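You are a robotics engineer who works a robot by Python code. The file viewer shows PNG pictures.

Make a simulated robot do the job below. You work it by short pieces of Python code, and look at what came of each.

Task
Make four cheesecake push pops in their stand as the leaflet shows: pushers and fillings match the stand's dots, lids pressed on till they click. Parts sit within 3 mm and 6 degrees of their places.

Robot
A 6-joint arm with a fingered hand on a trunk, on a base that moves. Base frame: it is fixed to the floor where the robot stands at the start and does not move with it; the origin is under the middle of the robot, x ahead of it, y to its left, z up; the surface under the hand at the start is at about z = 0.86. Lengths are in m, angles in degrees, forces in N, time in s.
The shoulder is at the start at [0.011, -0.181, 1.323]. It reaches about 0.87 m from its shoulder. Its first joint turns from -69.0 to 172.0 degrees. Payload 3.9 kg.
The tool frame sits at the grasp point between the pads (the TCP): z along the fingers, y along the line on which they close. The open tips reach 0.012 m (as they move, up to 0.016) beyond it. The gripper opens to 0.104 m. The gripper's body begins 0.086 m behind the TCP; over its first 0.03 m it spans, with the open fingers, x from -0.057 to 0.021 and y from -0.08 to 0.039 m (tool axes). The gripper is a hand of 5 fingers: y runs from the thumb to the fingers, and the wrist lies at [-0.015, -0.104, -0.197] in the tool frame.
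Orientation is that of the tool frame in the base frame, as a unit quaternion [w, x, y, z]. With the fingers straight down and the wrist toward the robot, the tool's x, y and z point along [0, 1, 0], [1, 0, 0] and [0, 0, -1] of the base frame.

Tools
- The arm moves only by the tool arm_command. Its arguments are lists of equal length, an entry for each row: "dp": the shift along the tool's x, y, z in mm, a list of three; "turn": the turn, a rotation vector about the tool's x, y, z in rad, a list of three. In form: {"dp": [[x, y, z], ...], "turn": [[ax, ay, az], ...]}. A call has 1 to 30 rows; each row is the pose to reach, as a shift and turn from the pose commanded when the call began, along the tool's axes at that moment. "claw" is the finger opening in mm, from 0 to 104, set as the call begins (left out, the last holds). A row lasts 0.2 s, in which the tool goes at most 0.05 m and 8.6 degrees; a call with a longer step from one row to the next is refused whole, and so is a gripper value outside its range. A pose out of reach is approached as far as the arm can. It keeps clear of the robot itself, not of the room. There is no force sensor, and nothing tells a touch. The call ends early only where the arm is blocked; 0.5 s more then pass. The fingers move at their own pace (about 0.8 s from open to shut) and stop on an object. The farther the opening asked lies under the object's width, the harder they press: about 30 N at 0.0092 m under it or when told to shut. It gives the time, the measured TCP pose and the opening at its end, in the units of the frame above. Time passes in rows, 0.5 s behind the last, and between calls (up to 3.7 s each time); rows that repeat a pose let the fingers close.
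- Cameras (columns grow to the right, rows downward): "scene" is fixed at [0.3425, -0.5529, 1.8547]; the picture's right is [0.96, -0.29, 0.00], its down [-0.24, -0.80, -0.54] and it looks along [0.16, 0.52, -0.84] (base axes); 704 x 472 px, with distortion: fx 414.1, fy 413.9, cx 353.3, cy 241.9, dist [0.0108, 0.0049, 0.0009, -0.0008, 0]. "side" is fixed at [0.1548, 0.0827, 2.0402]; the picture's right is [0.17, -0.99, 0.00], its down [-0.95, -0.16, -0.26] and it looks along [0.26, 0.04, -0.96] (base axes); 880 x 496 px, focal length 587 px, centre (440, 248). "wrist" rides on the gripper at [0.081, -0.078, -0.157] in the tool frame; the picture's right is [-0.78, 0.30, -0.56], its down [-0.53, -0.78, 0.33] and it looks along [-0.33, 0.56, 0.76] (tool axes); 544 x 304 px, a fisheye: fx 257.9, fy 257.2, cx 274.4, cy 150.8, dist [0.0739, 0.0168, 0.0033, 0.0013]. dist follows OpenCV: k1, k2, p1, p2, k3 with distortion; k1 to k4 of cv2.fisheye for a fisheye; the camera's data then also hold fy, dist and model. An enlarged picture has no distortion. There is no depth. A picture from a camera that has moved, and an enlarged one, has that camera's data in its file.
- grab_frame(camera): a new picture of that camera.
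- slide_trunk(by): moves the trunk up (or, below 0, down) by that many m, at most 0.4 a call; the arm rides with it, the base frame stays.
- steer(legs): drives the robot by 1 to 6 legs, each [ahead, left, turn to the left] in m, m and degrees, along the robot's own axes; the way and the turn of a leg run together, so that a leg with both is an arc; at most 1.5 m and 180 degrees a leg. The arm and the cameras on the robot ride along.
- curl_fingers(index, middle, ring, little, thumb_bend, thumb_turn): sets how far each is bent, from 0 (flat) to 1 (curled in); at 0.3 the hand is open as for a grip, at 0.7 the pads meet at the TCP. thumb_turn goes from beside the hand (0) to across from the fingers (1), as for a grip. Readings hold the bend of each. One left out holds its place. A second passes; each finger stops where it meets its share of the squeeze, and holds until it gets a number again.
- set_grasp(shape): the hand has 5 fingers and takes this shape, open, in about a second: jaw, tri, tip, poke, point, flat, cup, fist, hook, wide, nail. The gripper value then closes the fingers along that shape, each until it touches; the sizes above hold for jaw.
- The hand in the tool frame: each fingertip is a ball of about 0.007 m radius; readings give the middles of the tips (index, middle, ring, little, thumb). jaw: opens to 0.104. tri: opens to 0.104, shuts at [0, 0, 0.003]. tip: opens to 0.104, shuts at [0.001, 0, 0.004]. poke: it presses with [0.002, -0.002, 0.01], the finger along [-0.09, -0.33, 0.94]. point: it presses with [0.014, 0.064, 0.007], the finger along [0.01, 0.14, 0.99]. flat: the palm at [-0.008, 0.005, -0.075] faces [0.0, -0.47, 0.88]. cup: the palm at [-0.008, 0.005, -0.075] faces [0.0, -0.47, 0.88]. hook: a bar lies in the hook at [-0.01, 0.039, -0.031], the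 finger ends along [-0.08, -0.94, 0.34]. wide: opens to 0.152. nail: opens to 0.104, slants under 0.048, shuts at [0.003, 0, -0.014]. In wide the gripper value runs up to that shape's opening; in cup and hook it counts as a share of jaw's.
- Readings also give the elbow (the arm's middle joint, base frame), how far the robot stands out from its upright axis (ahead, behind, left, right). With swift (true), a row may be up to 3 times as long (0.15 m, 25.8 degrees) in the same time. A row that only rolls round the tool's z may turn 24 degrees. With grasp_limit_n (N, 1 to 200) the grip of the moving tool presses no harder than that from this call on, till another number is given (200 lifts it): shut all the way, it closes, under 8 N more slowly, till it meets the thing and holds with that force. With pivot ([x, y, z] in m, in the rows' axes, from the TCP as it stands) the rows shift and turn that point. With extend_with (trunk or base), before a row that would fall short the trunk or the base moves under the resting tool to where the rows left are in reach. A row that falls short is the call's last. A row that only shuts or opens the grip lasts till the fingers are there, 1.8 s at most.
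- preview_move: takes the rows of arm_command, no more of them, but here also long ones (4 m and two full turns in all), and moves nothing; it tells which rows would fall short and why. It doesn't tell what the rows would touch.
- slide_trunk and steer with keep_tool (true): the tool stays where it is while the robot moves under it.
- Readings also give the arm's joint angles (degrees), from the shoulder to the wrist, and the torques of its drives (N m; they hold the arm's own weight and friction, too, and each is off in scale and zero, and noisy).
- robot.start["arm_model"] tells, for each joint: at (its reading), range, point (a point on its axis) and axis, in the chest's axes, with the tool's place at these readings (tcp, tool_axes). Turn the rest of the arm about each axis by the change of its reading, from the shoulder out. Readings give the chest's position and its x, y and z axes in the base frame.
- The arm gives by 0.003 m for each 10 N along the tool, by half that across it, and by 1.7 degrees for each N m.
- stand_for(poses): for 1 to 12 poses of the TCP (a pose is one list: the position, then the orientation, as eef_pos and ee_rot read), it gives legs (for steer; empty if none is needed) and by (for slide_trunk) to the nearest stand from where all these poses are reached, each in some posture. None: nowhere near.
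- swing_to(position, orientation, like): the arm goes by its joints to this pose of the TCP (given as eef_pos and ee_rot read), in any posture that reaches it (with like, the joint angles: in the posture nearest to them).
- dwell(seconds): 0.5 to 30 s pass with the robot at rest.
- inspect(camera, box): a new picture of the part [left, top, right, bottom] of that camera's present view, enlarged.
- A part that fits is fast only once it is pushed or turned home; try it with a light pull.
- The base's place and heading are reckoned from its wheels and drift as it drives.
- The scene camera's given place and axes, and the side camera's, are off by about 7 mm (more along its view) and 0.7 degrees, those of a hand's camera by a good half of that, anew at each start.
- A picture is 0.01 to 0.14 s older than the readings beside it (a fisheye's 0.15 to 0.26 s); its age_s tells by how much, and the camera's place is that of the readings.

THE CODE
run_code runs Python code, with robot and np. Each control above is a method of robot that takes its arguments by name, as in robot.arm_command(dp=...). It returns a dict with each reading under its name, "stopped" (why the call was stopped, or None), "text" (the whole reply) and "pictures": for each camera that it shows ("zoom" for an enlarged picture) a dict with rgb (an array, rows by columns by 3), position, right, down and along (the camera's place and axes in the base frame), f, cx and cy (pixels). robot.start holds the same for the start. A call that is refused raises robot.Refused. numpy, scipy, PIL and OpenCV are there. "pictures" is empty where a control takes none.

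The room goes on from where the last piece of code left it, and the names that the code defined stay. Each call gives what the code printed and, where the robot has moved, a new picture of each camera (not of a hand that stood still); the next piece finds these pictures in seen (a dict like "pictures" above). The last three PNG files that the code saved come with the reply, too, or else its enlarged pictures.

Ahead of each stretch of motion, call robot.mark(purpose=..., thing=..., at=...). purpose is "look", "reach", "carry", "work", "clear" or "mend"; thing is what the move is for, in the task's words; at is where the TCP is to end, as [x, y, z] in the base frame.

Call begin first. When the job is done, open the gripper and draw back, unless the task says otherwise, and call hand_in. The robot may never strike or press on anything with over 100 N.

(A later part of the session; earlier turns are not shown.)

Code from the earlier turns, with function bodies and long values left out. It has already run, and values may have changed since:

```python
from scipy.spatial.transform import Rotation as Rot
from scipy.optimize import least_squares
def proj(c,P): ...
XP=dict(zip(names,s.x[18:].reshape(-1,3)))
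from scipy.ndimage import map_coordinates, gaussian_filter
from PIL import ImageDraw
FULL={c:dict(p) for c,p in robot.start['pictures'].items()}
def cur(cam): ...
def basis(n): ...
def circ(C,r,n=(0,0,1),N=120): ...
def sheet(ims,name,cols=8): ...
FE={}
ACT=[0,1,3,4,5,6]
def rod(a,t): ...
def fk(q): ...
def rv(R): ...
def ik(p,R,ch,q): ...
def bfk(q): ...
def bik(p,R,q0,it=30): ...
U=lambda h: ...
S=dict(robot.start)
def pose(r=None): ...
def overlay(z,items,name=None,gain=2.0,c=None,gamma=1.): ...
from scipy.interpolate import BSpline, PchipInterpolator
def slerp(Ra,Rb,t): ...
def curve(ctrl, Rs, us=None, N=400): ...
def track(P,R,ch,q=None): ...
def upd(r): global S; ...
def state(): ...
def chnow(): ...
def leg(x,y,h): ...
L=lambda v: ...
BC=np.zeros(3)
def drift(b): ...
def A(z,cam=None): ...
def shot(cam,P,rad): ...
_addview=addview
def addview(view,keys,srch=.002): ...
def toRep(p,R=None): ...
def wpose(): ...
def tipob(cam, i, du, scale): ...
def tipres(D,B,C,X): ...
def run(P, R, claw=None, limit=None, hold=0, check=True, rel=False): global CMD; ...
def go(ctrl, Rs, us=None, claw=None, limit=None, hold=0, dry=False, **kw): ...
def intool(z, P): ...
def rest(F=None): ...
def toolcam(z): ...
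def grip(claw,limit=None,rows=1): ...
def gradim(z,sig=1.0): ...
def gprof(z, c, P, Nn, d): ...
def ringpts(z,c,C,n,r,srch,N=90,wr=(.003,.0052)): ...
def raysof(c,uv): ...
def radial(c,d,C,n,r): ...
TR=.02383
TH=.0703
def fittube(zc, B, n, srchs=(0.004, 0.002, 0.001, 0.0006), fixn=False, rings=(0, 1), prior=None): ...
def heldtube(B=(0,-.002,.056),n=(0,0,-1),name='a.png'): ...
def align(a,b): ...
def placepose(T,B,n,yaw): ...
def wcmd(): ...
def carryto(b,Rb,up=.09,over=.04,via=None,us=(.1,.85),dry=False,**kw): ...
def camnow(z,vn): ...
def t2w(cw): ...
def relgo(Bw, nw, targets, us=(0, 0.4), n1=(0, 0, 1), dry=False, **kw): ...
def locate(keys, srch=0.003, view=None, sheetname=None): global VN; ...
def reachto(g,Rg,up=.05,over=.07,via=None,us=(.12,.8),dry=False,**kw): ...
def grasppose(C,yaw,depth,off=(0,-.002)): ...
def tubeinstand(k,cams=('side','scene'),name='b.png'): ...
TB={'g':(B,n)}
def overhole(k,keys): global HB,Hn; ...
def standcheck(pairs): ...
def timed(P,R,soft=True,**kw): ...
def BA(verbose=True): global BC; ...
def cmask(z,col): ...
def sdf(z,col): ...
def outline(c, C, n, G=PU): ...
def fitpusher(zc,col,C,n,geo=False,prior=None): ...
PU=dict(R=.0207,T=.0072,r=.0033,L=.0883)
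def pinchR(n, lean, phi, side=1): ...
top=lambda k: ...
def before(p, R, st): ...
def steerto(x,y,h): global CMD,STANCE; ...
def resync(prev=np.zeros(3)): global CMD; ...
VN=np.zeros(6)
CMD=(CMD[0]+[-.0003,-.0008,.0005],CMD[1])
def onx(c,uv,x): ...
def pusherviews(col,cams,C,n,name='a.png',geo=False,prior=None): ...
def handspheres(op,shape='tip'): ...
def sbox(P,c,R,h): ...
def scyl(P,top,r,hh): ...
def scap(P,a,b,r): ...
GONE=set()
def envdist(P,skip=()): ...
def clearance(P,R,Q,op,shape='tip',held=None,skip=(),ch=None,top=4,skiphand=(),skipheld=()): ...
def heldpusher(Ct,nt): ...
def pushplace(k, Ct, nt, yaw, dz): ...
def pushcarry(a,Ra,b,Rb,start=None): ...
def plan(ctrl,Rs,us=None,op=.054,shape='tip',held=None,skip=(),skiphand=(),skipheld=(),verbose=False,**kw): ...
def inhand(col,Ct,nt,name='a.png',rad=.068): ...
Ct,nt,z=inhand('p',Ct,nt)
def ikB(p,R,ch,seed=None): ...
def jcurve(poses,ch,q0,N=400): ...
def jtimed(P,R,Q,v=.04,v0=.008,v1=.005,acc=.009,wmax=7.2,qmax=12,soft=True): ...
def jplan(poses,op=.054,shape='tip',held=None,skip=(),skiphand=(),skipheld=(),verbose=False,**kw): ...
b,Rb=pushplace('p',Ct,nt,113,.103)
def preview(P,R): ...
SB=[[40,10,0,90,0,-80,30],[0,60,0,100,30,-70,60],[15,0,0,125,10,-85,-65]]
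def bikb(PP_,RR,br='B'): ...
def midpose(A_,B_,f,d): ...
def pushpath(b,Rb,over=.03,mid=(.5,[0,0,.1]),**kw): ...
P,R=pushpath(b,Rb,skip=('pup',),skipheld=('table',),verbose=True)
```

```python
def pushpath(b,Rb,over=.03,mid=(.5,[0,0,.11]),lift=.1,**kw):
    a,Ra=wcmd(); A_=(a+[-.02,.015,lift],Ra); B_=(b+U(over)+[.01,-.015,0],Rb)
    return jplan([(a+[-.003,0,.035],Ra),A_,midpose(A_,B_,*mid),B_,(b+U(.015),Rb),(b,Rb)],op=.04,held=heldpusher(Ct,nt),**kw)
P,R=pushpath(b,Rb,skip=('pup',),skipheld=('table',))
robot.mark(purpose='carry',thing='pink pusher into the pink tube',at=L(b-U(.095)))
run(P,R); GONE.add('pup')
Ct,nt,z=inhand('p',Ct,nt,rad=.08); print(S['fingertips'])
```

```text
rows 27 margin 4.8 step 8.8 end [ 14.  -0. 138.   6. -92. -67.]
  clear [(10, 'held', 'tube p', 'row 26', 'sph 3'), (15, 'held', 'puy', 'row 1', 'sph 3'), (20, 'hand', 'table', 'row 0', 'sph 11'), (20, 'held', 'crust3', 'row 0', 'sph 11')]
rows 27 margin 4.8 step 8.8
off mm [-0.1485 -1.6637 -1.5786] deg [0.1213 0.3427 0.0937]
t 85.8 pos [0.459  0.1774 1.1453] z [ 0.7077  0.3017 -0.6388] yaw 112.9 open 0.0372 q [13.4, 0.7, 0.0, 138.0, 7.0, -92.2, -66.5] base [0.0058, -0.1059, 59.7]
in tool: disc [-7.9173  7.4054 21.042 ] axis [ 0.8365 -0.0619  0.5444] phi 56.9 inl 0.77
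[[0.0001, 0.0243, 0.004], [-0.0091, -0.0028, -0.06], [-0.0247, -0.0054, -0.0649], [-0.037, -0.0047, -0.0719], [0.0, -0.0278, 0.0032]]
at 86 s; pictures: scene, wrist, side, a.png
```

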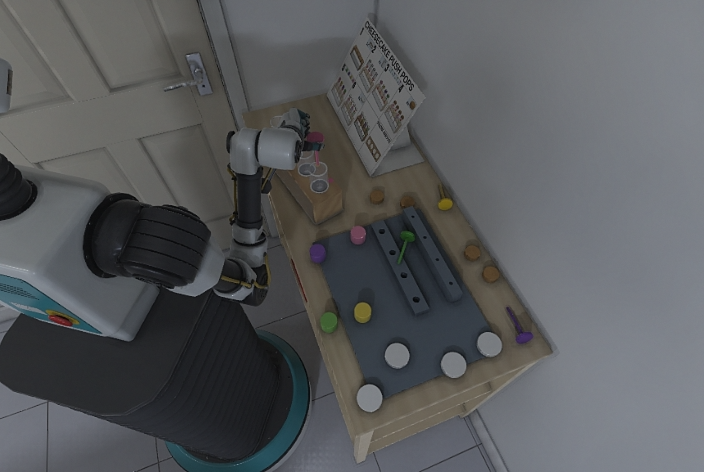

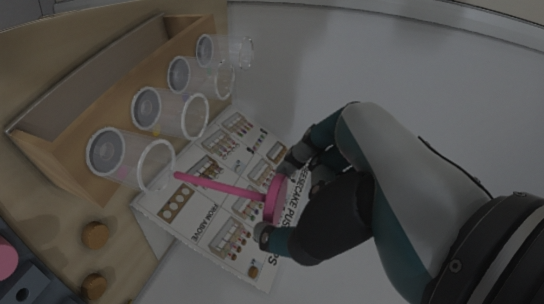

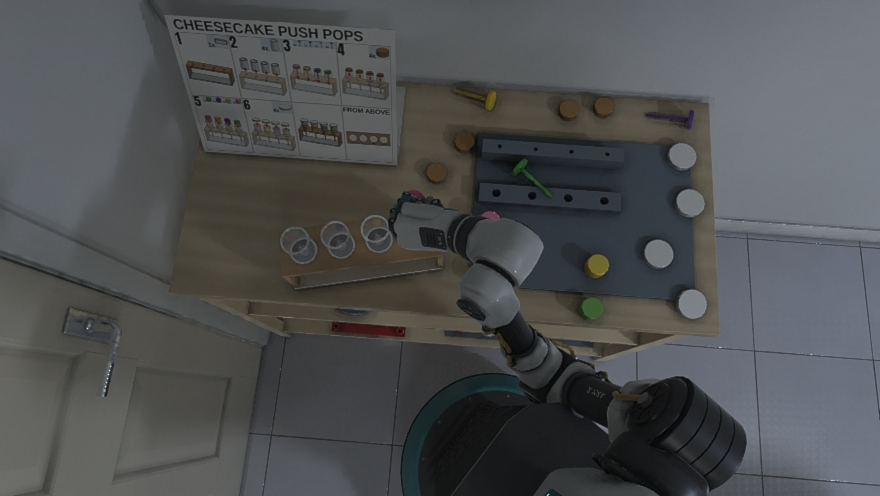

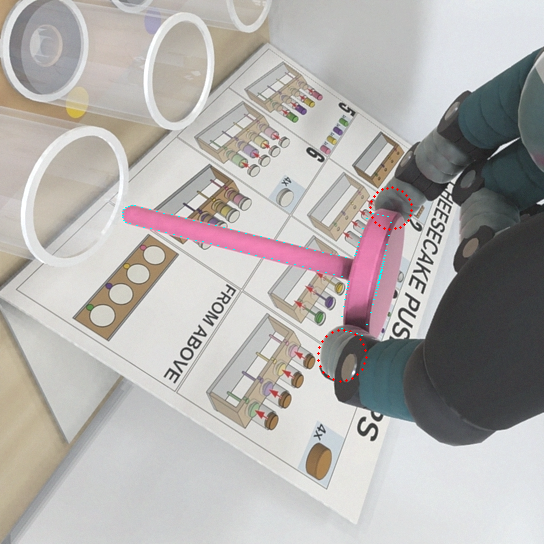

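```python
def cval(z,col):
    k='cv'+col
    if k not in z:
        a=gaussian_filter(z['rgb'].astype(np.float32),(.7,.7,0))+2; r,g_,b_=a[...,0],a[...,1],a[...,2]
        z[k]={'y':np.minimum(r,g_*1.25)-b_,'p':(r-g_)+.8*(b_-g_),'v':(b_-g_)+.5*(r-g_),'g':g_-(r+b_)/2}[col]
    return z[k]
def outl2(c,C,n):
    uv,vis=outline(c,C,n); N=np.zeros_like(uv); D=uv[:72]; e=np.roll(D,-1,0)-np.roll(D,1,0); N[:72]=np.c_[e[:,1],-e[:,0]]
    N[72:102]=uv[72:102]-uv[102:132]; N[102:132]=-N[72:102]; E=proj(c,C+n*(PU['T']/2+PU['L']-PU['r'])); N[132:]=uv[132:]-E
    N/=np.linalg.norm(N,axis=1)[:,None]; N[:72]*=np.sign(((D-D.mean(0))*N[:72]).sum(1))[:,None]; return uv,N,vis
def fitpusher2(zc,col,C,n,prior=None,srchs=(.004,.002,.001,.0006)):
    C=np.array(C,float); n=np.array(n,float); n/=np.linalg.norm(n)
    for sr in srchs:
        ob=[]
        for z,c in zc:
            uv,N,vis=outl2(c,C,n); k=c['f']/((C-c['position'])@c['along']); d=np.arange(-sr*k-1.5,sr*k+1.6,.25)
            X=uv[:,None]+d[None,:,None]*N[:,None]; V=map_coordinates(cval(z,col),[X[...,1],X[...,0]],order=1,mode='nearest')
            g=V[:,:-8]-V[:,8:]; dd=d[4:-4]; m=g.max(1); W=np.maximum(g-.6*m[:,None],1e-9)*(np.abs(dd[None]-dd[g.argmax(1)][:,None])<2.5); e=(W*dd).sum(1)/W.sum(1)
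            H,Wd=z['rgb'].shape[:2]; ok=vis&(m>.35*np.percentile(m[vis],75))&(uv[:,0]>3)&(uv[:,0]<Wd-3)&(uv[:,1]>3)&(uv[:,1]<H-3)
            ob.append((c,ok,(uv+e[:,None]*N)[ok],N[ok],k))
        a,b,_=basis(n)
        def un(x):
            m=n+a*x[3]+b*x[4]; return C+x[:3],m/np.linalg.norm(m)
        def f(x):
            Cc,m=un(x); r=[((outline(c,Cc,m)[0][ok]-T)*N).sum(1)/k for c,ok,T,N,k in ob]
            return np.concatenate(r+([prior(Cc,m)] if prior else []))
        o=least_squares(f,np.zeros(5),loss='cauchy',f_scale=max(.00018,sr/5),x_scale=[.001]*3+[.02]*2); C,n=un(o.x)
    return C,n,[(int(ok.sum()),round(float((np.abs(((outline(c,C,n)[0][ok]-T)*N).sum(1)/k)<.0003).mean()),2) if ok.any() else 0) for c,ok,T,N,k in ob]
def drawp(zc,C,n,name,extra=()):
    ims=[]
    for q,c in zc:
        im=overlay(q,list(extra),gain=2,c=c); d=ImageDraw.Draw(im); uv,v=outline(c,C,n)
        for u in uv[v]: d.point(tuple(u),fill=(0,255,255)); d.point((u[0]+1,u[1]),fill=(0,255,255))
        w,hh=im.size; ims.append(im.crop((w//2-272,hh//2-272,w//2+272,hh//2+272)))
    sheet(ims,name,3)
def tubemarks():
    for k,(B,n) in TB.items():
        XP['T'+k+'_top']=B+n*TH; XP['T'+k+'_bot']=B.copy(); FE['T'+k+'_top']=FE['T'+k+'_bot']=(.02385,'ridge')
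for k in 'gvyp':
    try:
        if k!='p':
            B,n_,zs=tubeinstand(k); 
            if k in 'gv': TB[k]=(B,np.array([0,0,1.]))
    except Exception as e: print(e)
TB={k:(np.r_[B[:2],XP['dot_g'][2]+.0015],np.array([0,0,1.])) for k,(B,n) in TB.items()}; tubemarks()
Ct=np.array([-.0022,0,.0042]); nt=np.array([.7723,0,.6352])
def pushover(col,keys,cams=('scene',),rad=.075):
    global Ct,nt
    cw,o=locate(keys,.004); pw,Rw_=t2w(cw); C,n=pw+Rw_@Ct,Rw_@nt; C0=C.copy()
    zc=[]
    for cam in ('wrist',)+tuple(cams):
        q=shot(cam,C+n*.045,rad); zc.append((q,A(q)))
    C,n,inl=fitpusher2(zc,col,C,n,prior=lambda c,m:(c-C0)*.1)
    Ct,nt=Rw_.T@(C-pw),Rw_.T@n; B=TB[col][0]; tip=C+n*(PU['T']/2+PU['L'])
    print('in tool',Ct*1000,nt,inl); print('disc-tube',(C-B)*1000,'tip-tube',(tip-B)*1000,'tilt',np.degrees(n[:2]))
    drawp(zc,C,n,'a.png',[('circ',B+U(TH),TR),('circ',B,TR),('circ',B+U(.002),.0045)]); return C,n,tip,o
C,n,tip,o=pushover('p',['Tp_top','Tp_bot','Ty_top','Ty_bot','Tv_top','dot_y','dot_p','crust1','crust2'])
```

```text
tube g off mm [-1.1491 -1.1029  1.575 ] tilt [-0.1403 -0.1427] [0.88, 0.96, 0.32, 0.34]
tube v off mm [-1.2385 -1.0386  3.1091] tilt [-0.1608 -0.1126] [0.87, 0.94, 0.3, 0.26]
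tube y off mm [ 0.4521 -0.2062  0.573 ] tilt [-0.0971 -0.0231] [0.88, 0.9, 0.5, 0.44]
located by [('crust1', 0.53), ('crust2', 0.46)] shift [ 3.3 -0.1  1.6  0.2  1.3 -0.1] res 0.9
in tool [-2.0643 -0.7069  3.0447] [ 0.769  -0.0049  0.6394] [(115, 0.94), (86, 0.48)]
disc-tube [  0.9981  -0.6295 178.0992] tip-tube [ 1.1787 -0.6056 86.1993] tilt [0.1126 0.0149]
at 86 s; pictures: a.png
```

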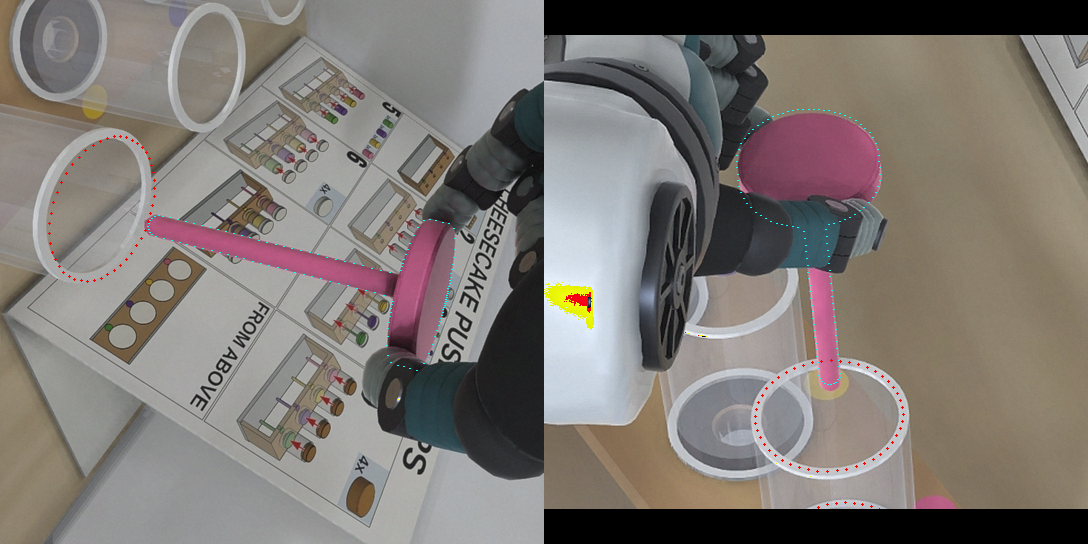

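```python
RW=.0032
def ringobs(z,c,C,n,srch,r=TR,N=72):
    P=circ(C,r,n,N); uv=proj(c,P); e=np.roll(uv,-1,0)-np.roll(uv,1,0); Nn=np.c_[e[:,1],-e[:,0]]; Nn/=np.linalg.norm(Nn,axis=1)[:,None]
    jr=(proj(c,P+(P-C)/r*.001)-uv); jz=proj(c,P+np.asarray(n)*.001)-uv; hw=RW*500*(np.abs((jr*Nn).sum(1))+np.abs((jz*Nn).sum(1)))
    k=c['f']/((C-c['position'])@c['along']); gy,gx=gradim(z)
    ds=np.arange(-srch*k,srch*k+.01,.25); best=None
    def G(d):
        X=uv[:,None]+d[...,None]*Nn[:,None]; co=[X[...,1],X[...,0]]
        g=np.stack([map_coordinates(gx[...,j],co,order=1)*Nn[:,None,0]+map_coordinates(gy[...,j],co,order=1)*Nn[:,None,1] for j in range(3)],-1)
        return np.sqrt(np.minimum(np.linalg.norm(g,axis=-1),.25)),g.sum(-1)
    sc=[]
    for f in (.85,.93,1,1.07,1.15):
        a,sa=G(ds[None]-f*hw[:,None]); b,sb=G(ds[None]+f*hw[:,None]); sc.append(a*b*np.where((sa>0)&(sb<0),1,.45))
    sc=np.max(sc,0); j=sc.argmax(1); m=sc.max(1); W=np.maximum(sc-.8*m[:,None],1e-12)*(np.abs(ds[None]-ds[j][:,None])<1.5); d=(W*ds).sum(1)/W.sum(1)
    H,Wd=z['rgb'].shape[:2]; ok=(m>.3*np.percentile(m,75))&(m>.004)&(uv[:,0]>5)&(uv[:,0]<Wd-5)&(uv[:,1]>5)&(uv[:,1]<H-5)
    return ok,(uv+d[:,None]*Nn)[ok],Nn[ok],k
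def ringres(c,C,n,ob,r=TR,N=72):
    ok,T,Nn,k=ob; return ((proj(c,circ(C,r,n,N))[ok]-T)*Nn).sum(1)/k
def locate2(tubes,keys=(),rings=(0,1),name=None,srchs=(.004,.002,.001,.0006)):
    # the wrist camera's true pose from the rings of the tubes in the stand (and from round landmarks)
    global VN
    VN=np.zeros(6); cur('wrist'); zs={}
    for k in tubes:
        z=shot('wrist',TB[k][0]+U(.036),.062)
        if z is not None: zs[k]=z
    o=[f for f in _addview('tmp',keys,.004) if f['inl']>.6] if keys else []
    up=np.array([0,0,1.])
    for sr in srchs:
        ob=[(z,TB[k][0]+U(TH*j),ringobs(z,camnow(z,VN),TB[k][0]+U(TH*j),up,sr)) for k,z in zs.items() for j in rings]
        def f(x):
            r=[ringres(camnow(z,x),C,up,b) for z,C,b in ob]
            for q in o:
                c=camnow(q['z'],x); P=XP[q['name']]; r+=[(proj(c,P)-q['uv'])/c['f']*np.linalg.norm(P-c['position'])]*(8 if q['name'][0] in 'dhr' else 3)
            return np.concatenate(r+[x/[.0015,.0015,.0015,.0015,.0015,.0015]*.00012]*8)
        s=least_squares(f,VN,loss='cauchy',f_scale=max(.0002,sr/5),x_scale=.001); VN=s.x.copy()
    print('rings',[round(float((np.abs(ringres(camnow(z,VN),C,up,b))<.0003).sum()/72),2) for z,C,b in ob],[(q['name'],round(q['inl'],2)) for q in o],'shift',np.round(VN*1000,1))
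    if name: sheet([overlay(z,[('circ',TB[k][0]+U(TH*j),TR) for j in rings],c=camnow(z,VN)).resize((400,400)) for k,z in zs.items()],name,4)
    return camnow(FULL['wrist']|{'cam':'wrist'},VN)
def seatfit(k,cams=('side',),rings=(0,1)):
    B=TB[k][0].copy(); up=np.array([0,0,1.]); zs=[shot(c,B+U(.037),.07) for c in cams]
    for sr in (.003,.0012,.0006):
        ob=[(A(z),j,ringobs(z,A(z),B+U(TH*j),up,sr)) for z in zs for j in rings]
        s=least_squares(lambda x:np.concatenate([ringres(c,B+[x[0],x[1],TH*j],up,b) for c,j,b in ob]),[0,0],loss='cauchy',f_scale=max(.0002,sr/5),x_scale=.001); B[:2]+=s.x
    inl=[round(float((np.abs(ringres(c,B+U(TH*j),up,b))<.0003).sum()/72),2) for c,j,b in ob]; print('tube',k,'off hole mm',(B-XP['h_'+k])[:2]*1000,inl)
    if np.mean(inl)>.35: TB[k]=(B,up)
for k in 'gvy': seatfit(k)
seatfit('p',('scene',)); tubemarks()
def pushover(col,tubes,keys=(),cams=('scene',),rad=.075,rings=(0,1)):
    global Ct,nt
    cw=locate2(tubes,keys,name='b.png',rings=rings); pw,Rw_=t2w(cw); C,n=pw+Rw_@Ct,Rw_@nt; C0=C.copy()
    zc=[]
    for cam in ('wrist',)+tuple(cams):
        q=shot(cam,C+n*.045,rad); zc.append((q,A(q)))
    C,n,inl=fitpusher2(zc,col,C,n,prior=lambda c,m:(c-C0)*.1)
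    Ct,nt=Rw_.T@(C-pw),Rw_.T@n; B=TB[col][0]; tip=C+n*(PU['T']/2+PU['L'])
    print('in tool',Ct*1000,nt,inl); print('disc-tube',(C-B)*1000,'tip-tube',(tip-B)*1000,'tilt',np.degrees(n[:2]))
    drawp(zc,C,n,'a.png',[('circ',B+U(TH),TR),('circ',B,TR),('circ',B+U(.002),.0045)]); return C,n,tip
C,n,tip=pushover('p','pyv')
```

```text
tube g off hole mm [-1.1638 -1.2581] [0.9, 0.93]
tube v off hole mm [-0.9126 -0.6668] [0.9, 0.93]
tube y off hole mm [ 0.2107 -0.3313] [0.89, 0.88]
tube p off hole mm [-0.7925 -1.5402] [0.96, 0.93]
rings [0.31, 0.39, 0.26, 0.35, 0.26, 0.47] [] shift [ 1.6  0.4 -1.3  0.5  6.7  0.1]
in tool [-2.9275  0.1144  4.204 ] [ 0.774  -0.0107  0.6332] [(117, 0.79), (89, 0.87)]
disc-tube [  0.9627  -1.5797 178.1583] tip-tube [ 0.8925 -1.8999 86.2589] tilt [-0.0437 -0.1997]
at 86 s; pictures: b.png, a.png
```

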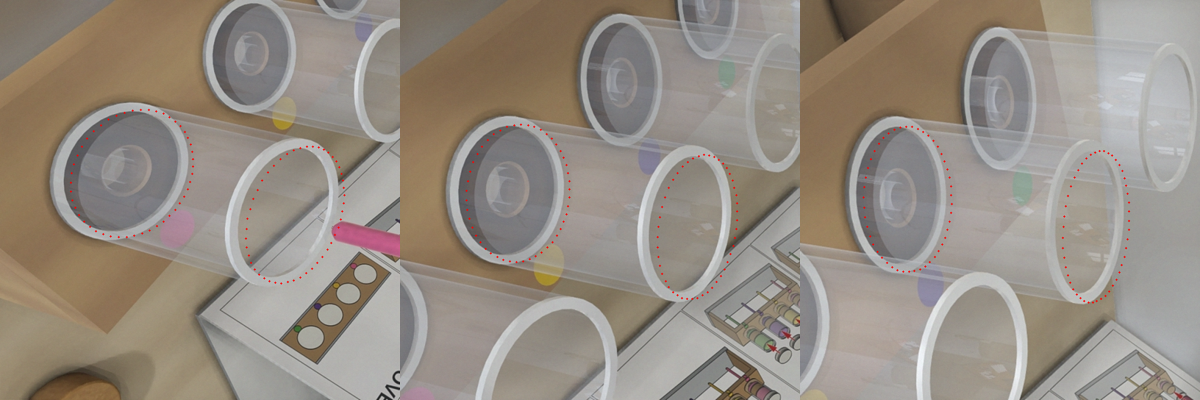

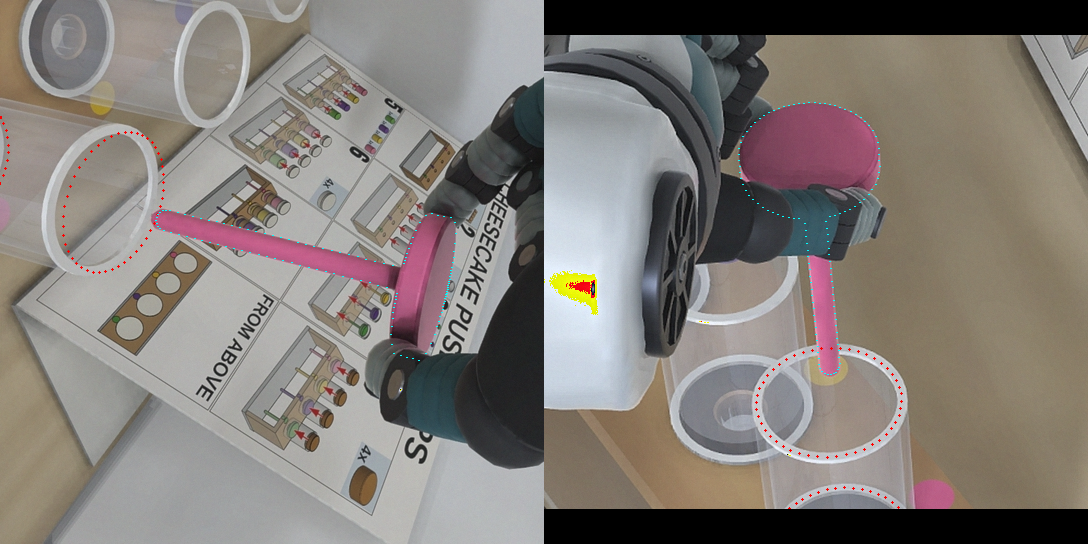

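```python
cw=locate2('pyv',name='b.png',srchs=(.011,.007,.004,.002,.001,.0006))
pw,Rw_=t2w(cw); p0,R0=wcmd(); print('tool-cmd mm',1000*(pw-p0),'deg',np.degrees(rv(Rw_@R0.T)))
p1,R1=t2w(A(FULL['wrist'],'wrist')); print('reading-cmd',1000*(p1-p0),np.degrees(rv(R1@R0.T)),FULL['wrist']['age_s'],FULL['scene']['age_s'])
print(np.round(P[-4:]*1000,1)); print(S['time_s'])
```

```text
rings [0.93, 0.67, 0.9, 0.93, 0.92, 0.74] [] shift [ 6.6  1.2  0.5 -1.1  1.8  1.5]
tool-cmd mm [2.2901 0.1119 6.8388] deg [0.2596 0.3345 0.0669]
reading-cmd [ 1.195  -1.6372  0.1478] [0.1247 0.3326 0.125 ] 0.251 0.123
[[ 463.7  173.1 1167.8]
 [ 459.5  178.7 1153.8]
 [ 459.2  179.1 1147.3]
 [ 459.1  179.1 1146.9]]
85.8
at 86 s; pictures: b.png
```

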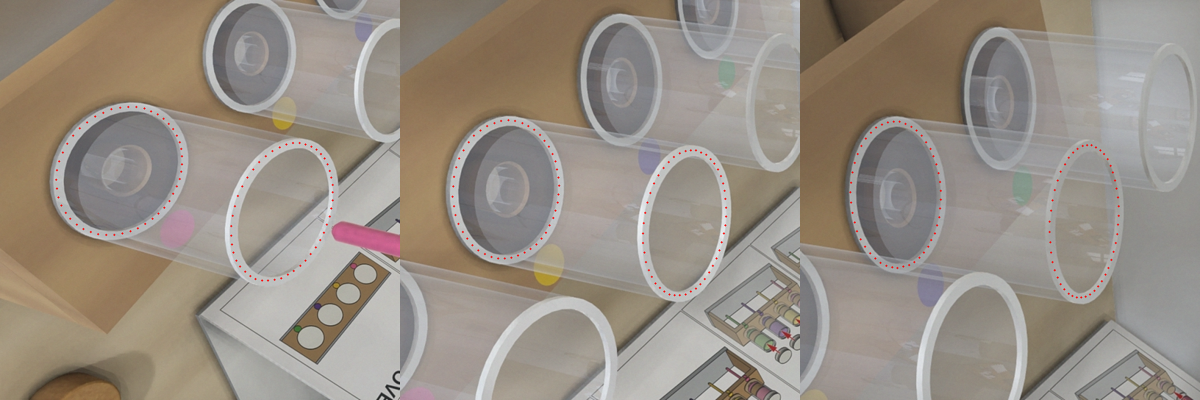

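```python
TAIL=(.0018,.0005,.0001)
def rowsat(P,R,e,v,v0,v1,acc,soft):
    s=np.r_[0,np.cumsum(e)]; m=(s[1:]+s[:-1])/2; tail=[t for t in TAIL if t<s[-1]*.6] if soft else []
    Lm=s[-1]-(tail[0] if tail else 0)
    sp=np.minimum(v,np.minimum(np.sqrt(v0**2*.25+2*acc*m),np.sqrt((v1**2*.25 if not tail else min(v,.003)**2)+2*acc*np.maximum(Lm-m,0))))
    t=np.r_[0,np.cumsum(e/sp)]; T=np.interp(Lm,s,t); n=max(1,int(np.ceil(T))); ss=np.interp(np.arange(1,n+1)*T/n,t,s)
    ss=np.r_[ss,[s[-1]-x for x in tail[1:]],[s[-1]] if tail else []]; x=np.interp(ss,s,np.arange(len(P)))
    i=np.minimum(x.astype(int),len(P)-2); f=x-i
    return P[i]*(1-f[:,None])+P[i+1]*f[:,None],np.array([slerp(R[j],R[j+1],g) for j,g in zip(i,f)])
def seg(P,R): return np.linalg.norm(np.diff(P,axis=0),axis=1),np.degrees(Rot.from_matrix(R[:-1].transpose(0,2,1)@R[1:]).magnitude())
def timed(P,R,v=.04,v0=.008,v1=.005,acc=.009,wmax=7.0,soft=True):
    d,a=seg(P,R); return rowsat(P,R,np.maximum(np.maximum(d,a/wmax*max(v,.02)),1e-9),v,v0,v1,acc,soft)
def jtimed(P,R,Q,v=.042,v0=.008,v1=.005,acc=.009,wmax=7.6,qmax=12,soft=True):
    d,a=seg(P,R); dq=np.abs(np.diff(Q,axis=0)).max(1); return rowsat(P,R,np.maximum.reduce([d,a/wmax*v,dq/qmax*v,d*0+1e-9]),v,v0,v1,acc,soft)
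B=TB['p'][0]; p0,R0=wcmd(); Ct=np.array([-.0024,-.0002,.0040]); nt=np.array([.772,-.006,.635]); nt/=np.linalg.norm(nt)
C=p0+R0@Ct+[.001,-.001,0]; n=R0@nt; tip=C+n*.0919; print((tip-B)*1000,np.degrees(n[:2]))
Pq,Rq_=relgo(tip,-n,[B+U(.06),B+U(.03),B+U(.012)],dry=True,v=.02,acc=.006); print(np.round((Pq-B)*1000,1))
relgo(tip,-n,[B+U(.06),B+U(.03),B+U(.012)],n1=-n,v=.02,acc=.006)
_l2=locate2
def locate2(tubes,keys=(),rings=(0,1),name=None,srchs=(.008,.004,.002,.001,.0006)): return _l2(tubes,keys,rings,name,srchs)
C,n,tip=pushover('p','pyv')
```

```text
[ 1.2818 -1.6348 82.7336] [ 0.1508 -0.3492]
[[ 1.  -1.2 76.2]
 [ 0.5 -0.7 64.2]
 [ 0.2 -0.2 46.9]
 [ 0.  -0.  30.4]
 [ 0.  -0.  19.4]
 [ 0.  -0.  13.8]
 [ 0.  -0.  12.5]
 [ 0.  -0.  12.1]
 [ 0.   0.  12. ]]
rows 9 margin 6.6 step 3.7
off mm [-0.4718 -0.8024  1.0549] deg [0.1213 0.3427 0.0937]
t 87.7 pos [0.4574 0.1799 1.0772] z [ 0.7077  0.3017 -0.6388] yaw 112.9 open 0.0363 q [3.3, -0.3, 0.0, 133.0, 6.6, -77.1, -68.9] base [0.0058, -0.1059, 59.7]
rings [0.88, 0.35, 0.96, 0.49, 0.88, 0.61] [] shift [ 2.7 -0.4  1.1 -0.9  2.   1.1]
in tool [-1.3137 -0.8665  3.0332] [0.7755 0.0203 0.6311] [(116, 0.92), (84, 0.8)]
disc-tube [ -0.1748   0.8601 107.6088] tip-tube [-1.8615  2.7569 15.7438] tilt [-1.0516  1.1826]
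at 88 s; pictures: scene, wrist, side, b.png, a.png
```

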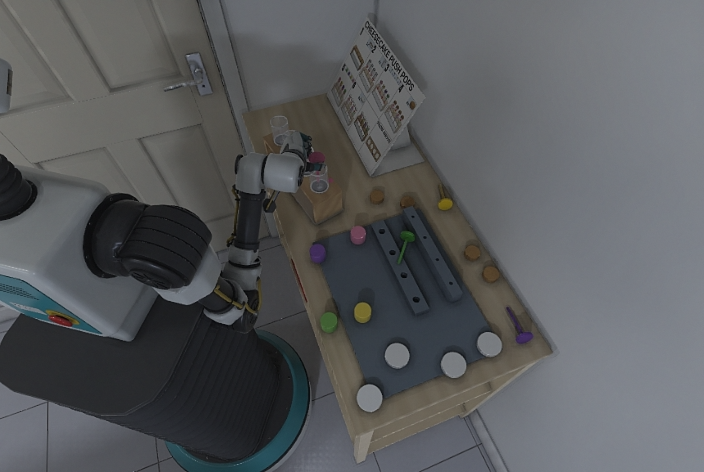

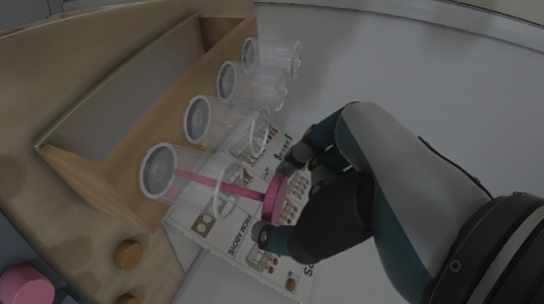

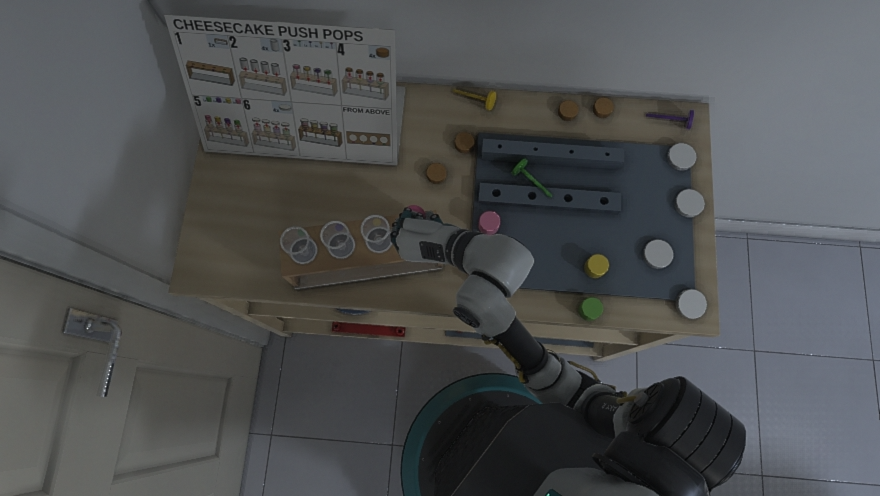

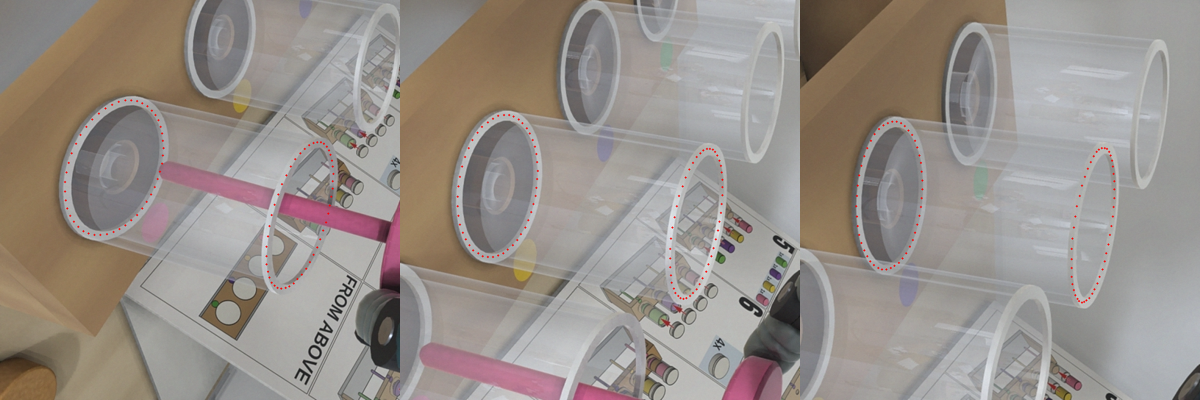

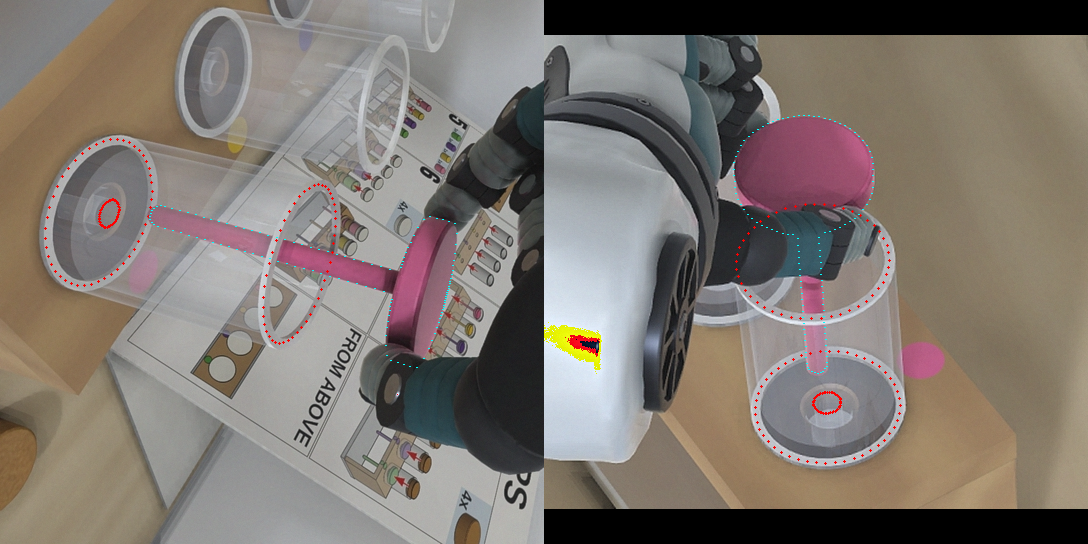

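```python
B=TB['p'][0]; ims=[]; zc=[]
for cam,Pc,rad in (('wrist',B+U(.012),.03),('scene',B+U(.012),.03),('side',C,.04),('wrist',C-U(.01),.035),('scene',C-U(.01),.035)):
    q=shot(cam,Pc,rad); zc.append((q,A(q)))
cw=camnow(FULL['wrist']|{'cam':'wrist'},VN); pw,Rw_=t2w(cw)
C2,n2,inl=fitpusher2(zc,'p',C,n,srchs=(.002,.001,.0006)); tip2=C2+n2*.0919
print(inl,'disc',(C2-B)*1000,'tip',(tip2-B)*1000,'tool',Rw_.T@(C2-pw)*1000,Rw_.T@n2)
drawp(zc,C2,n2,'a.png',[('circ',B+U(TH),TR),('circ',B,TR)])
```

```text
[(30, 0.73), (36, 0.81), (49, 0.37), (78, 1.0), (60, 0.67)] disc [ -0.1514   0.9439 107.6624] tip [-1.6741  2.835  15.7945] tool [-1.3894 -0.7984  3.0411] [0.7745 0.0195 0.6324]
at 88 s; pictures: a.png
```

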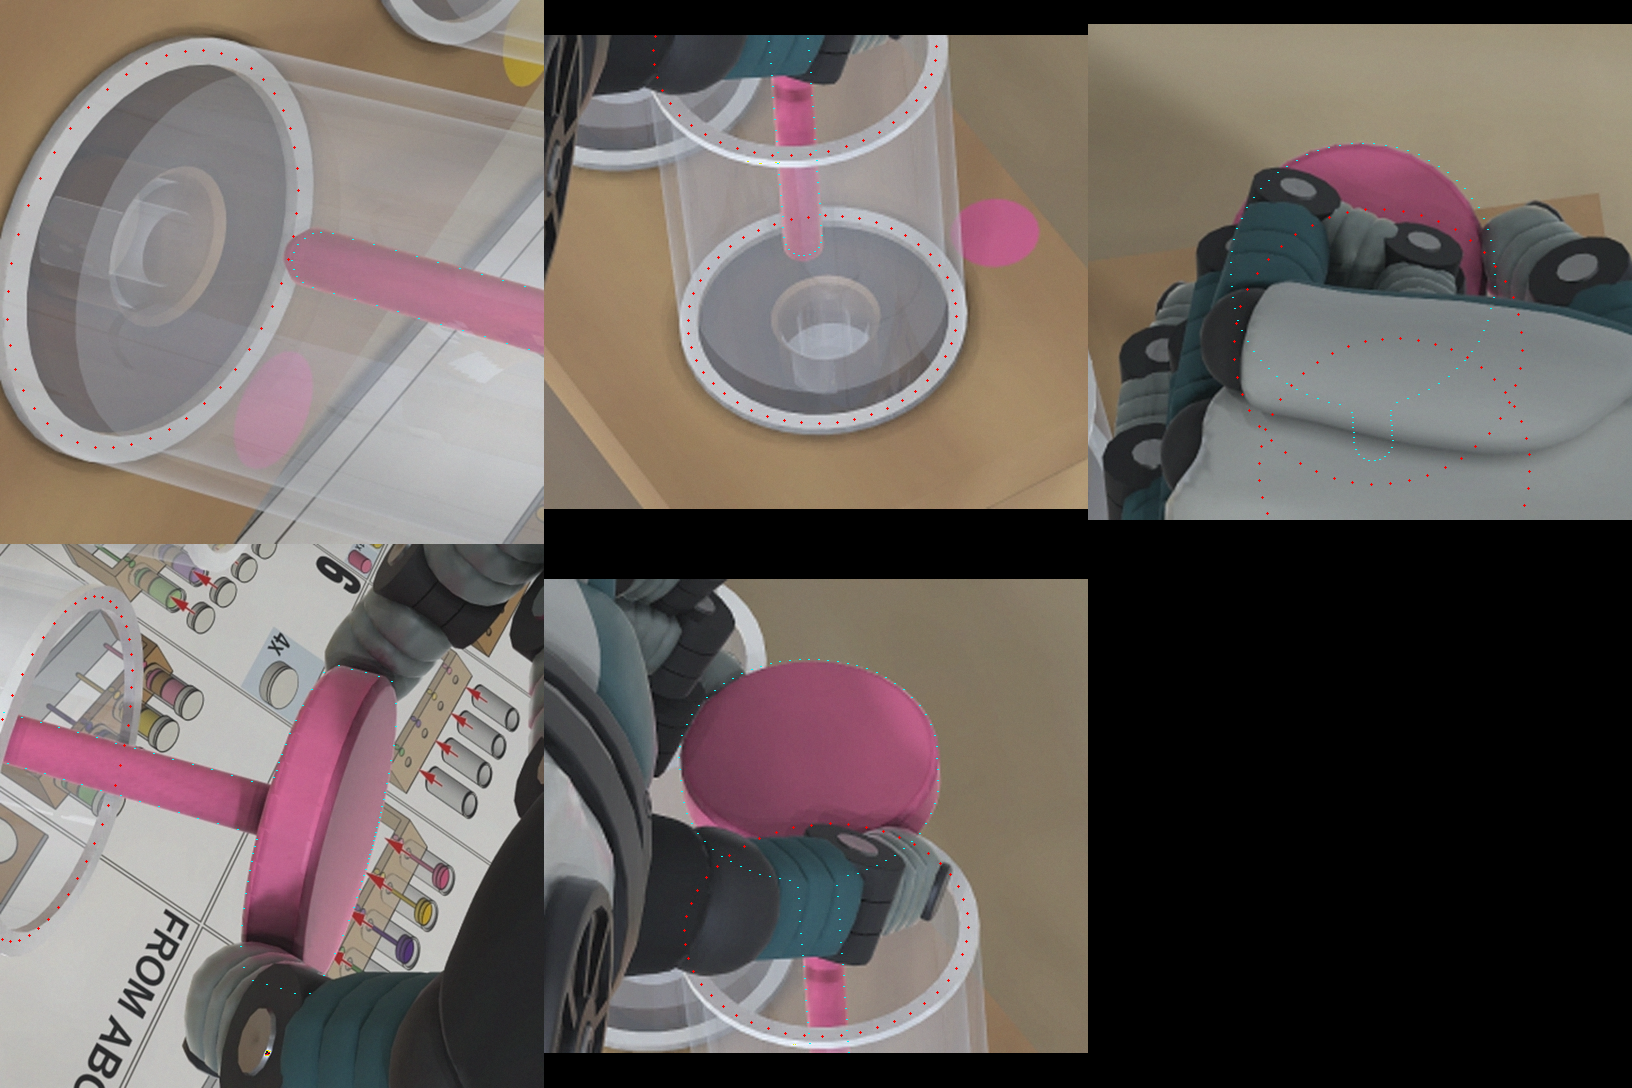

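```python
relgo(tip2,-n2,[B+U(.011),B+U(.008),B+U(0),B+U(-.010)],us=(0,.22),v=.006,v0=.004,acc=.002)
C,n,tip=pushover('p','pyv',cams=('scene','side'),rad=.07)
```

```text
rows 9 margin 11.6 step 1.1
off mm [-1.0716 -1.8939 12.4854] deg [-0.0528  0.232   0.1282]
t 89.1 pos [0.457  0.1778 1.0628] z [ 0.7193  0.2872 -0.6326] yaw 113.0 open 0.0367 q [1.9, -1.4, 0.0, 131.7, 5.2, -75.3, -71.0] base [0.0058, -0.1059, 59.7]
rings [0.75, 0.51, 0.97, 0.56, 0.74, 0.35] [] shift [ 3.1 -0.1  0.1 -0.5  1.9  1.1]
in tool [-2.2083 -0.5071  3.1656] [ 0.7682 -0.0087  0.6401] [(114, 0.93), (83, 0.57), (26, 0.46)]
disc-tube [-0.3339 -0.2884 94.5228] tip-tube [ 1.5683 -2.5088  2.6693] tilt [ 1.186  -1.3843]
at 89 s; pictures: scene, wrist, side, b.png, a.png
```

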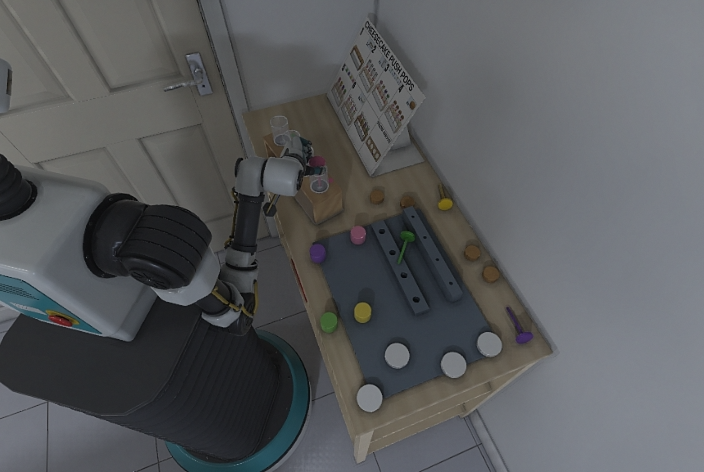

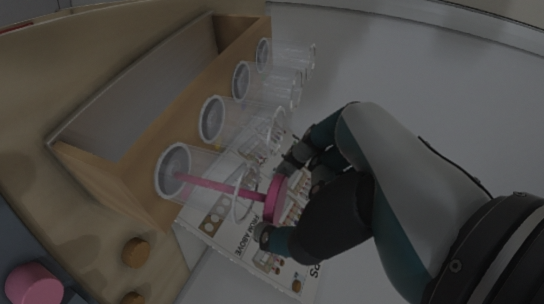

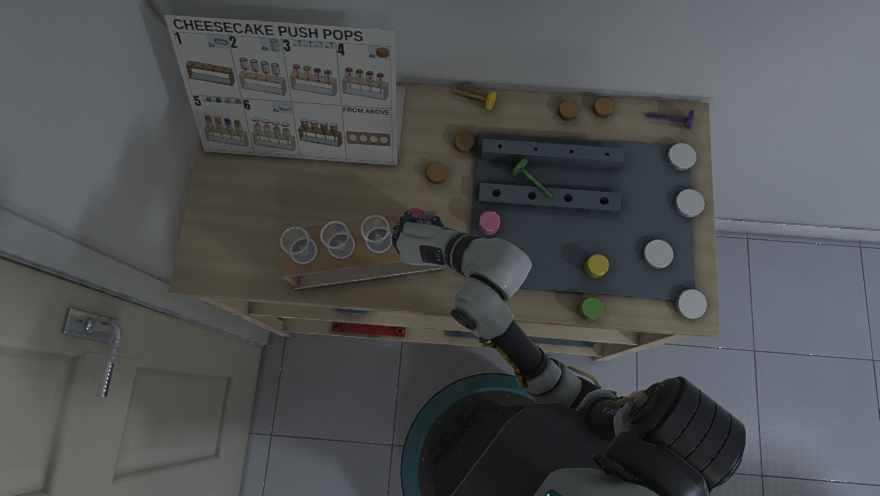

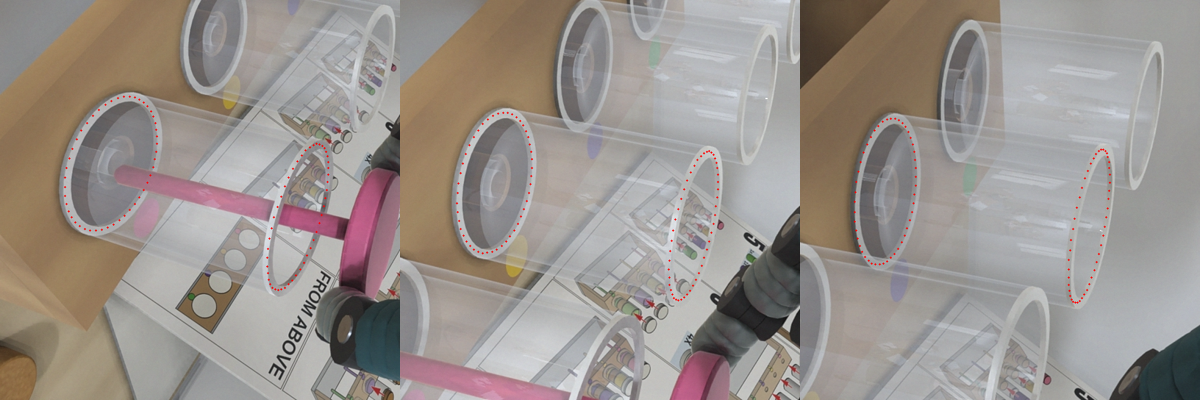

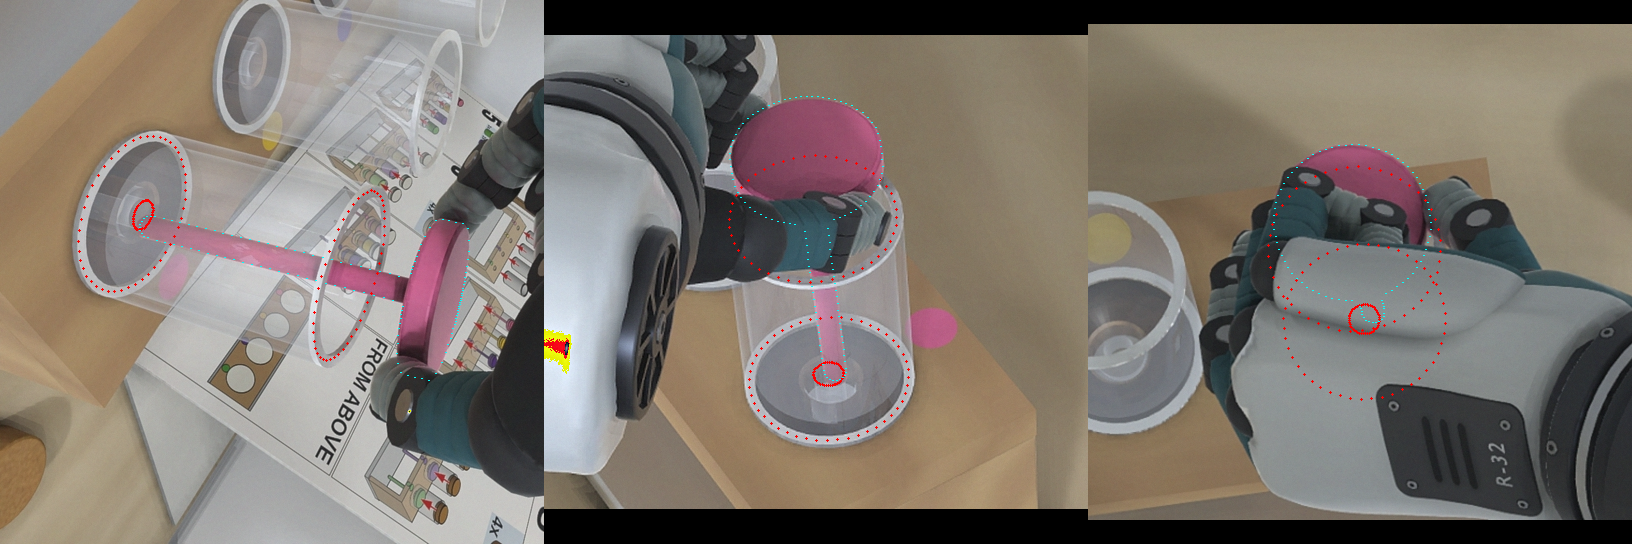

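```python
print(S['text']); print(CMD[0]); print(rest(cur('wrist'))[0], FULL['wrist']['age_s'])
```

```text
time_s: 89.1
eef_pos: [0.457, 0.1778, 1.0628]
ee_rot: [0.422, -0.185, 0.884, 0.074]
opening: 0.0367
shape: tip
bend: [0.56, 1.0, 1.0, 1.0, 0.56, 1.0]
fingertips: [[0.0001, 0.0243, 0.004], [-0.0091, -0.0028, -0.06], [-0.0248, -0.0038, -0.0643], [-0.037, -0.0047, -0.0719], [-0.0006, -0.0281, 0.0024]]
joint angles: [1.9, -1.4, 0.0, 131.7, 5.2, -75.3, -71.0]
joint torques: [5.99, 0.55, -0.21, 5.97, -0.43, 0.72, 0.11]
elbow: [0.1856, -0.1485, 1.0224]
out of reach, approached as far as the arm can: row 5 (row 5: the arm would meet the robot's body; short by 0.007 m and 0.0 degrees)
joints allow a turn about the tool's z of: [0.0, -50.0]
trunk travel left (down, up): [-0.454, 0.003]
robot x, y, heading: [0.0058, -0.1059, 59.7]
stands out: [0.498, 0.307, 0.284, 0.296]
chest position: [-0.0041, -0.1302, 1.3512]
chest axes: [[0.5032, 0.8642, -0.0003], [-0.8642, 0.5032, 0.0019], [0.0018, -0.0008, 1.0]]
[0.4581 0.1797 1.0503]
[0.4596 0.1783 1.0632] 0.242
at 89 s; pictures: none, as the robot has not moved
```

```python
CMD=(np.array([.4581,.1790,1.0625]),CMD[1])
def prev(P,R,base=None):
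    p0,R0=base or CMD
    if len(P)>30:
        i=np.unique(np.round(np.linspace(0,len(P)-1,30)).astype(int)); P,R=P[i],R[i]
    t=robot.preview_move(dp=((P-p0)@R0*1000).tolist(),turn=Rot.from_matrix(R0.T@R).as_rotvec().tolist())['text']
    return t.startswith('every row is in reach'),t.split('fingertips')[0].strip()
def run(P,R,claw=None,limit=None,hold=0,check=True):
    global CMD
    P=np.array(list(P)+[P[-1]]*hold); R=np.array(list(R)+[R[-1]]*hold)
    if check:
        Q,m,dq=track(P,R,chnow(),np.array(S['joint angles'],float)); ok,t=prev(P,R); print('rows',len(P),'margin %.1f step %.1f'%(m,dq),t)
        if m<.5 or dq>22 or not ok: raise RuntimeError('path not good')
    for i in range(0,len(P),30):
        p0,R0=CMD; kw={}
        if claw is not None: kw['claw']=float(claw)
        if limit is not None: kw['grasp_limit_n']=float(limit)
        dp=(P[i:i+30]-p0)@R0*1000; tn=Rot.from_matrix(R0.T@R[i:i+30]).as_rotvec()
        upd(robot.arm_command(dp=np.round(dp,2).tolist(),turn=np.round(tn,5).tolist(),**kw))
        odd=[l for l in S['text'].split('\n') if any(w in l for w in ('out of reach','blocked','short','bump','backed'))]
        if S['stopped'] or odd:
            CMD=((pose()[0]+rest(cur('wrist'))[0])/2,pose()[1]); print('ODD',odd); state(); raise RuntimeError('move ended early')
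        CMD=(P[i:i+30][-1].copy(),R[i:i+30][-1].copy())
    p,Rm=pose(); print('off mm',1000*(p-CMD[0]),'deg',np.degrees(rv(Rm@CMD[1].T))); state()
def relrows(Bw,nw,targets,us=(0,.4),n1=(0,0,1),spin=0,**kw):
    p0,R0=wcmd(); Rc=rod(np.array([0,0,1.]),np.radians(spin))@align(nw,n1)
    P,R=timed(*curve([Bw]+list(targets),[np.eye(3),Rc],us),**kw); Rz,t=drift(BC)
    return (P+R@(p0-Bw)-t)@Rz,Rz.T@R@R0
for spin in (3,6,9):
    P,R=relrows(tip,-n,[B+U(.0045),B+U(.004),B+U(-.002),B+U(-.010)],us=(0,.25),spin=spin,v=.005,v0=.004,acc=.002)
    Q,m,dq=track(P,R,chnow(),np.array(S['joint angles'],float)); print(spin,len(P),prev(P,R),np.round(Q[-1]))
```

```text
3 8 (True, 'every row is in reach') [ -1.   5.   0. 131.  12. -70. -69.]
6 10 (True, 'every row is in reach') [ -2.   9.   0. 131.  17. -69. -69.]
9 12 (True, 'every row is in reach') [ -2.  12.   0. 131.  21. -68. -68.]
at 89 s; pictures: scene, wrist, side
```

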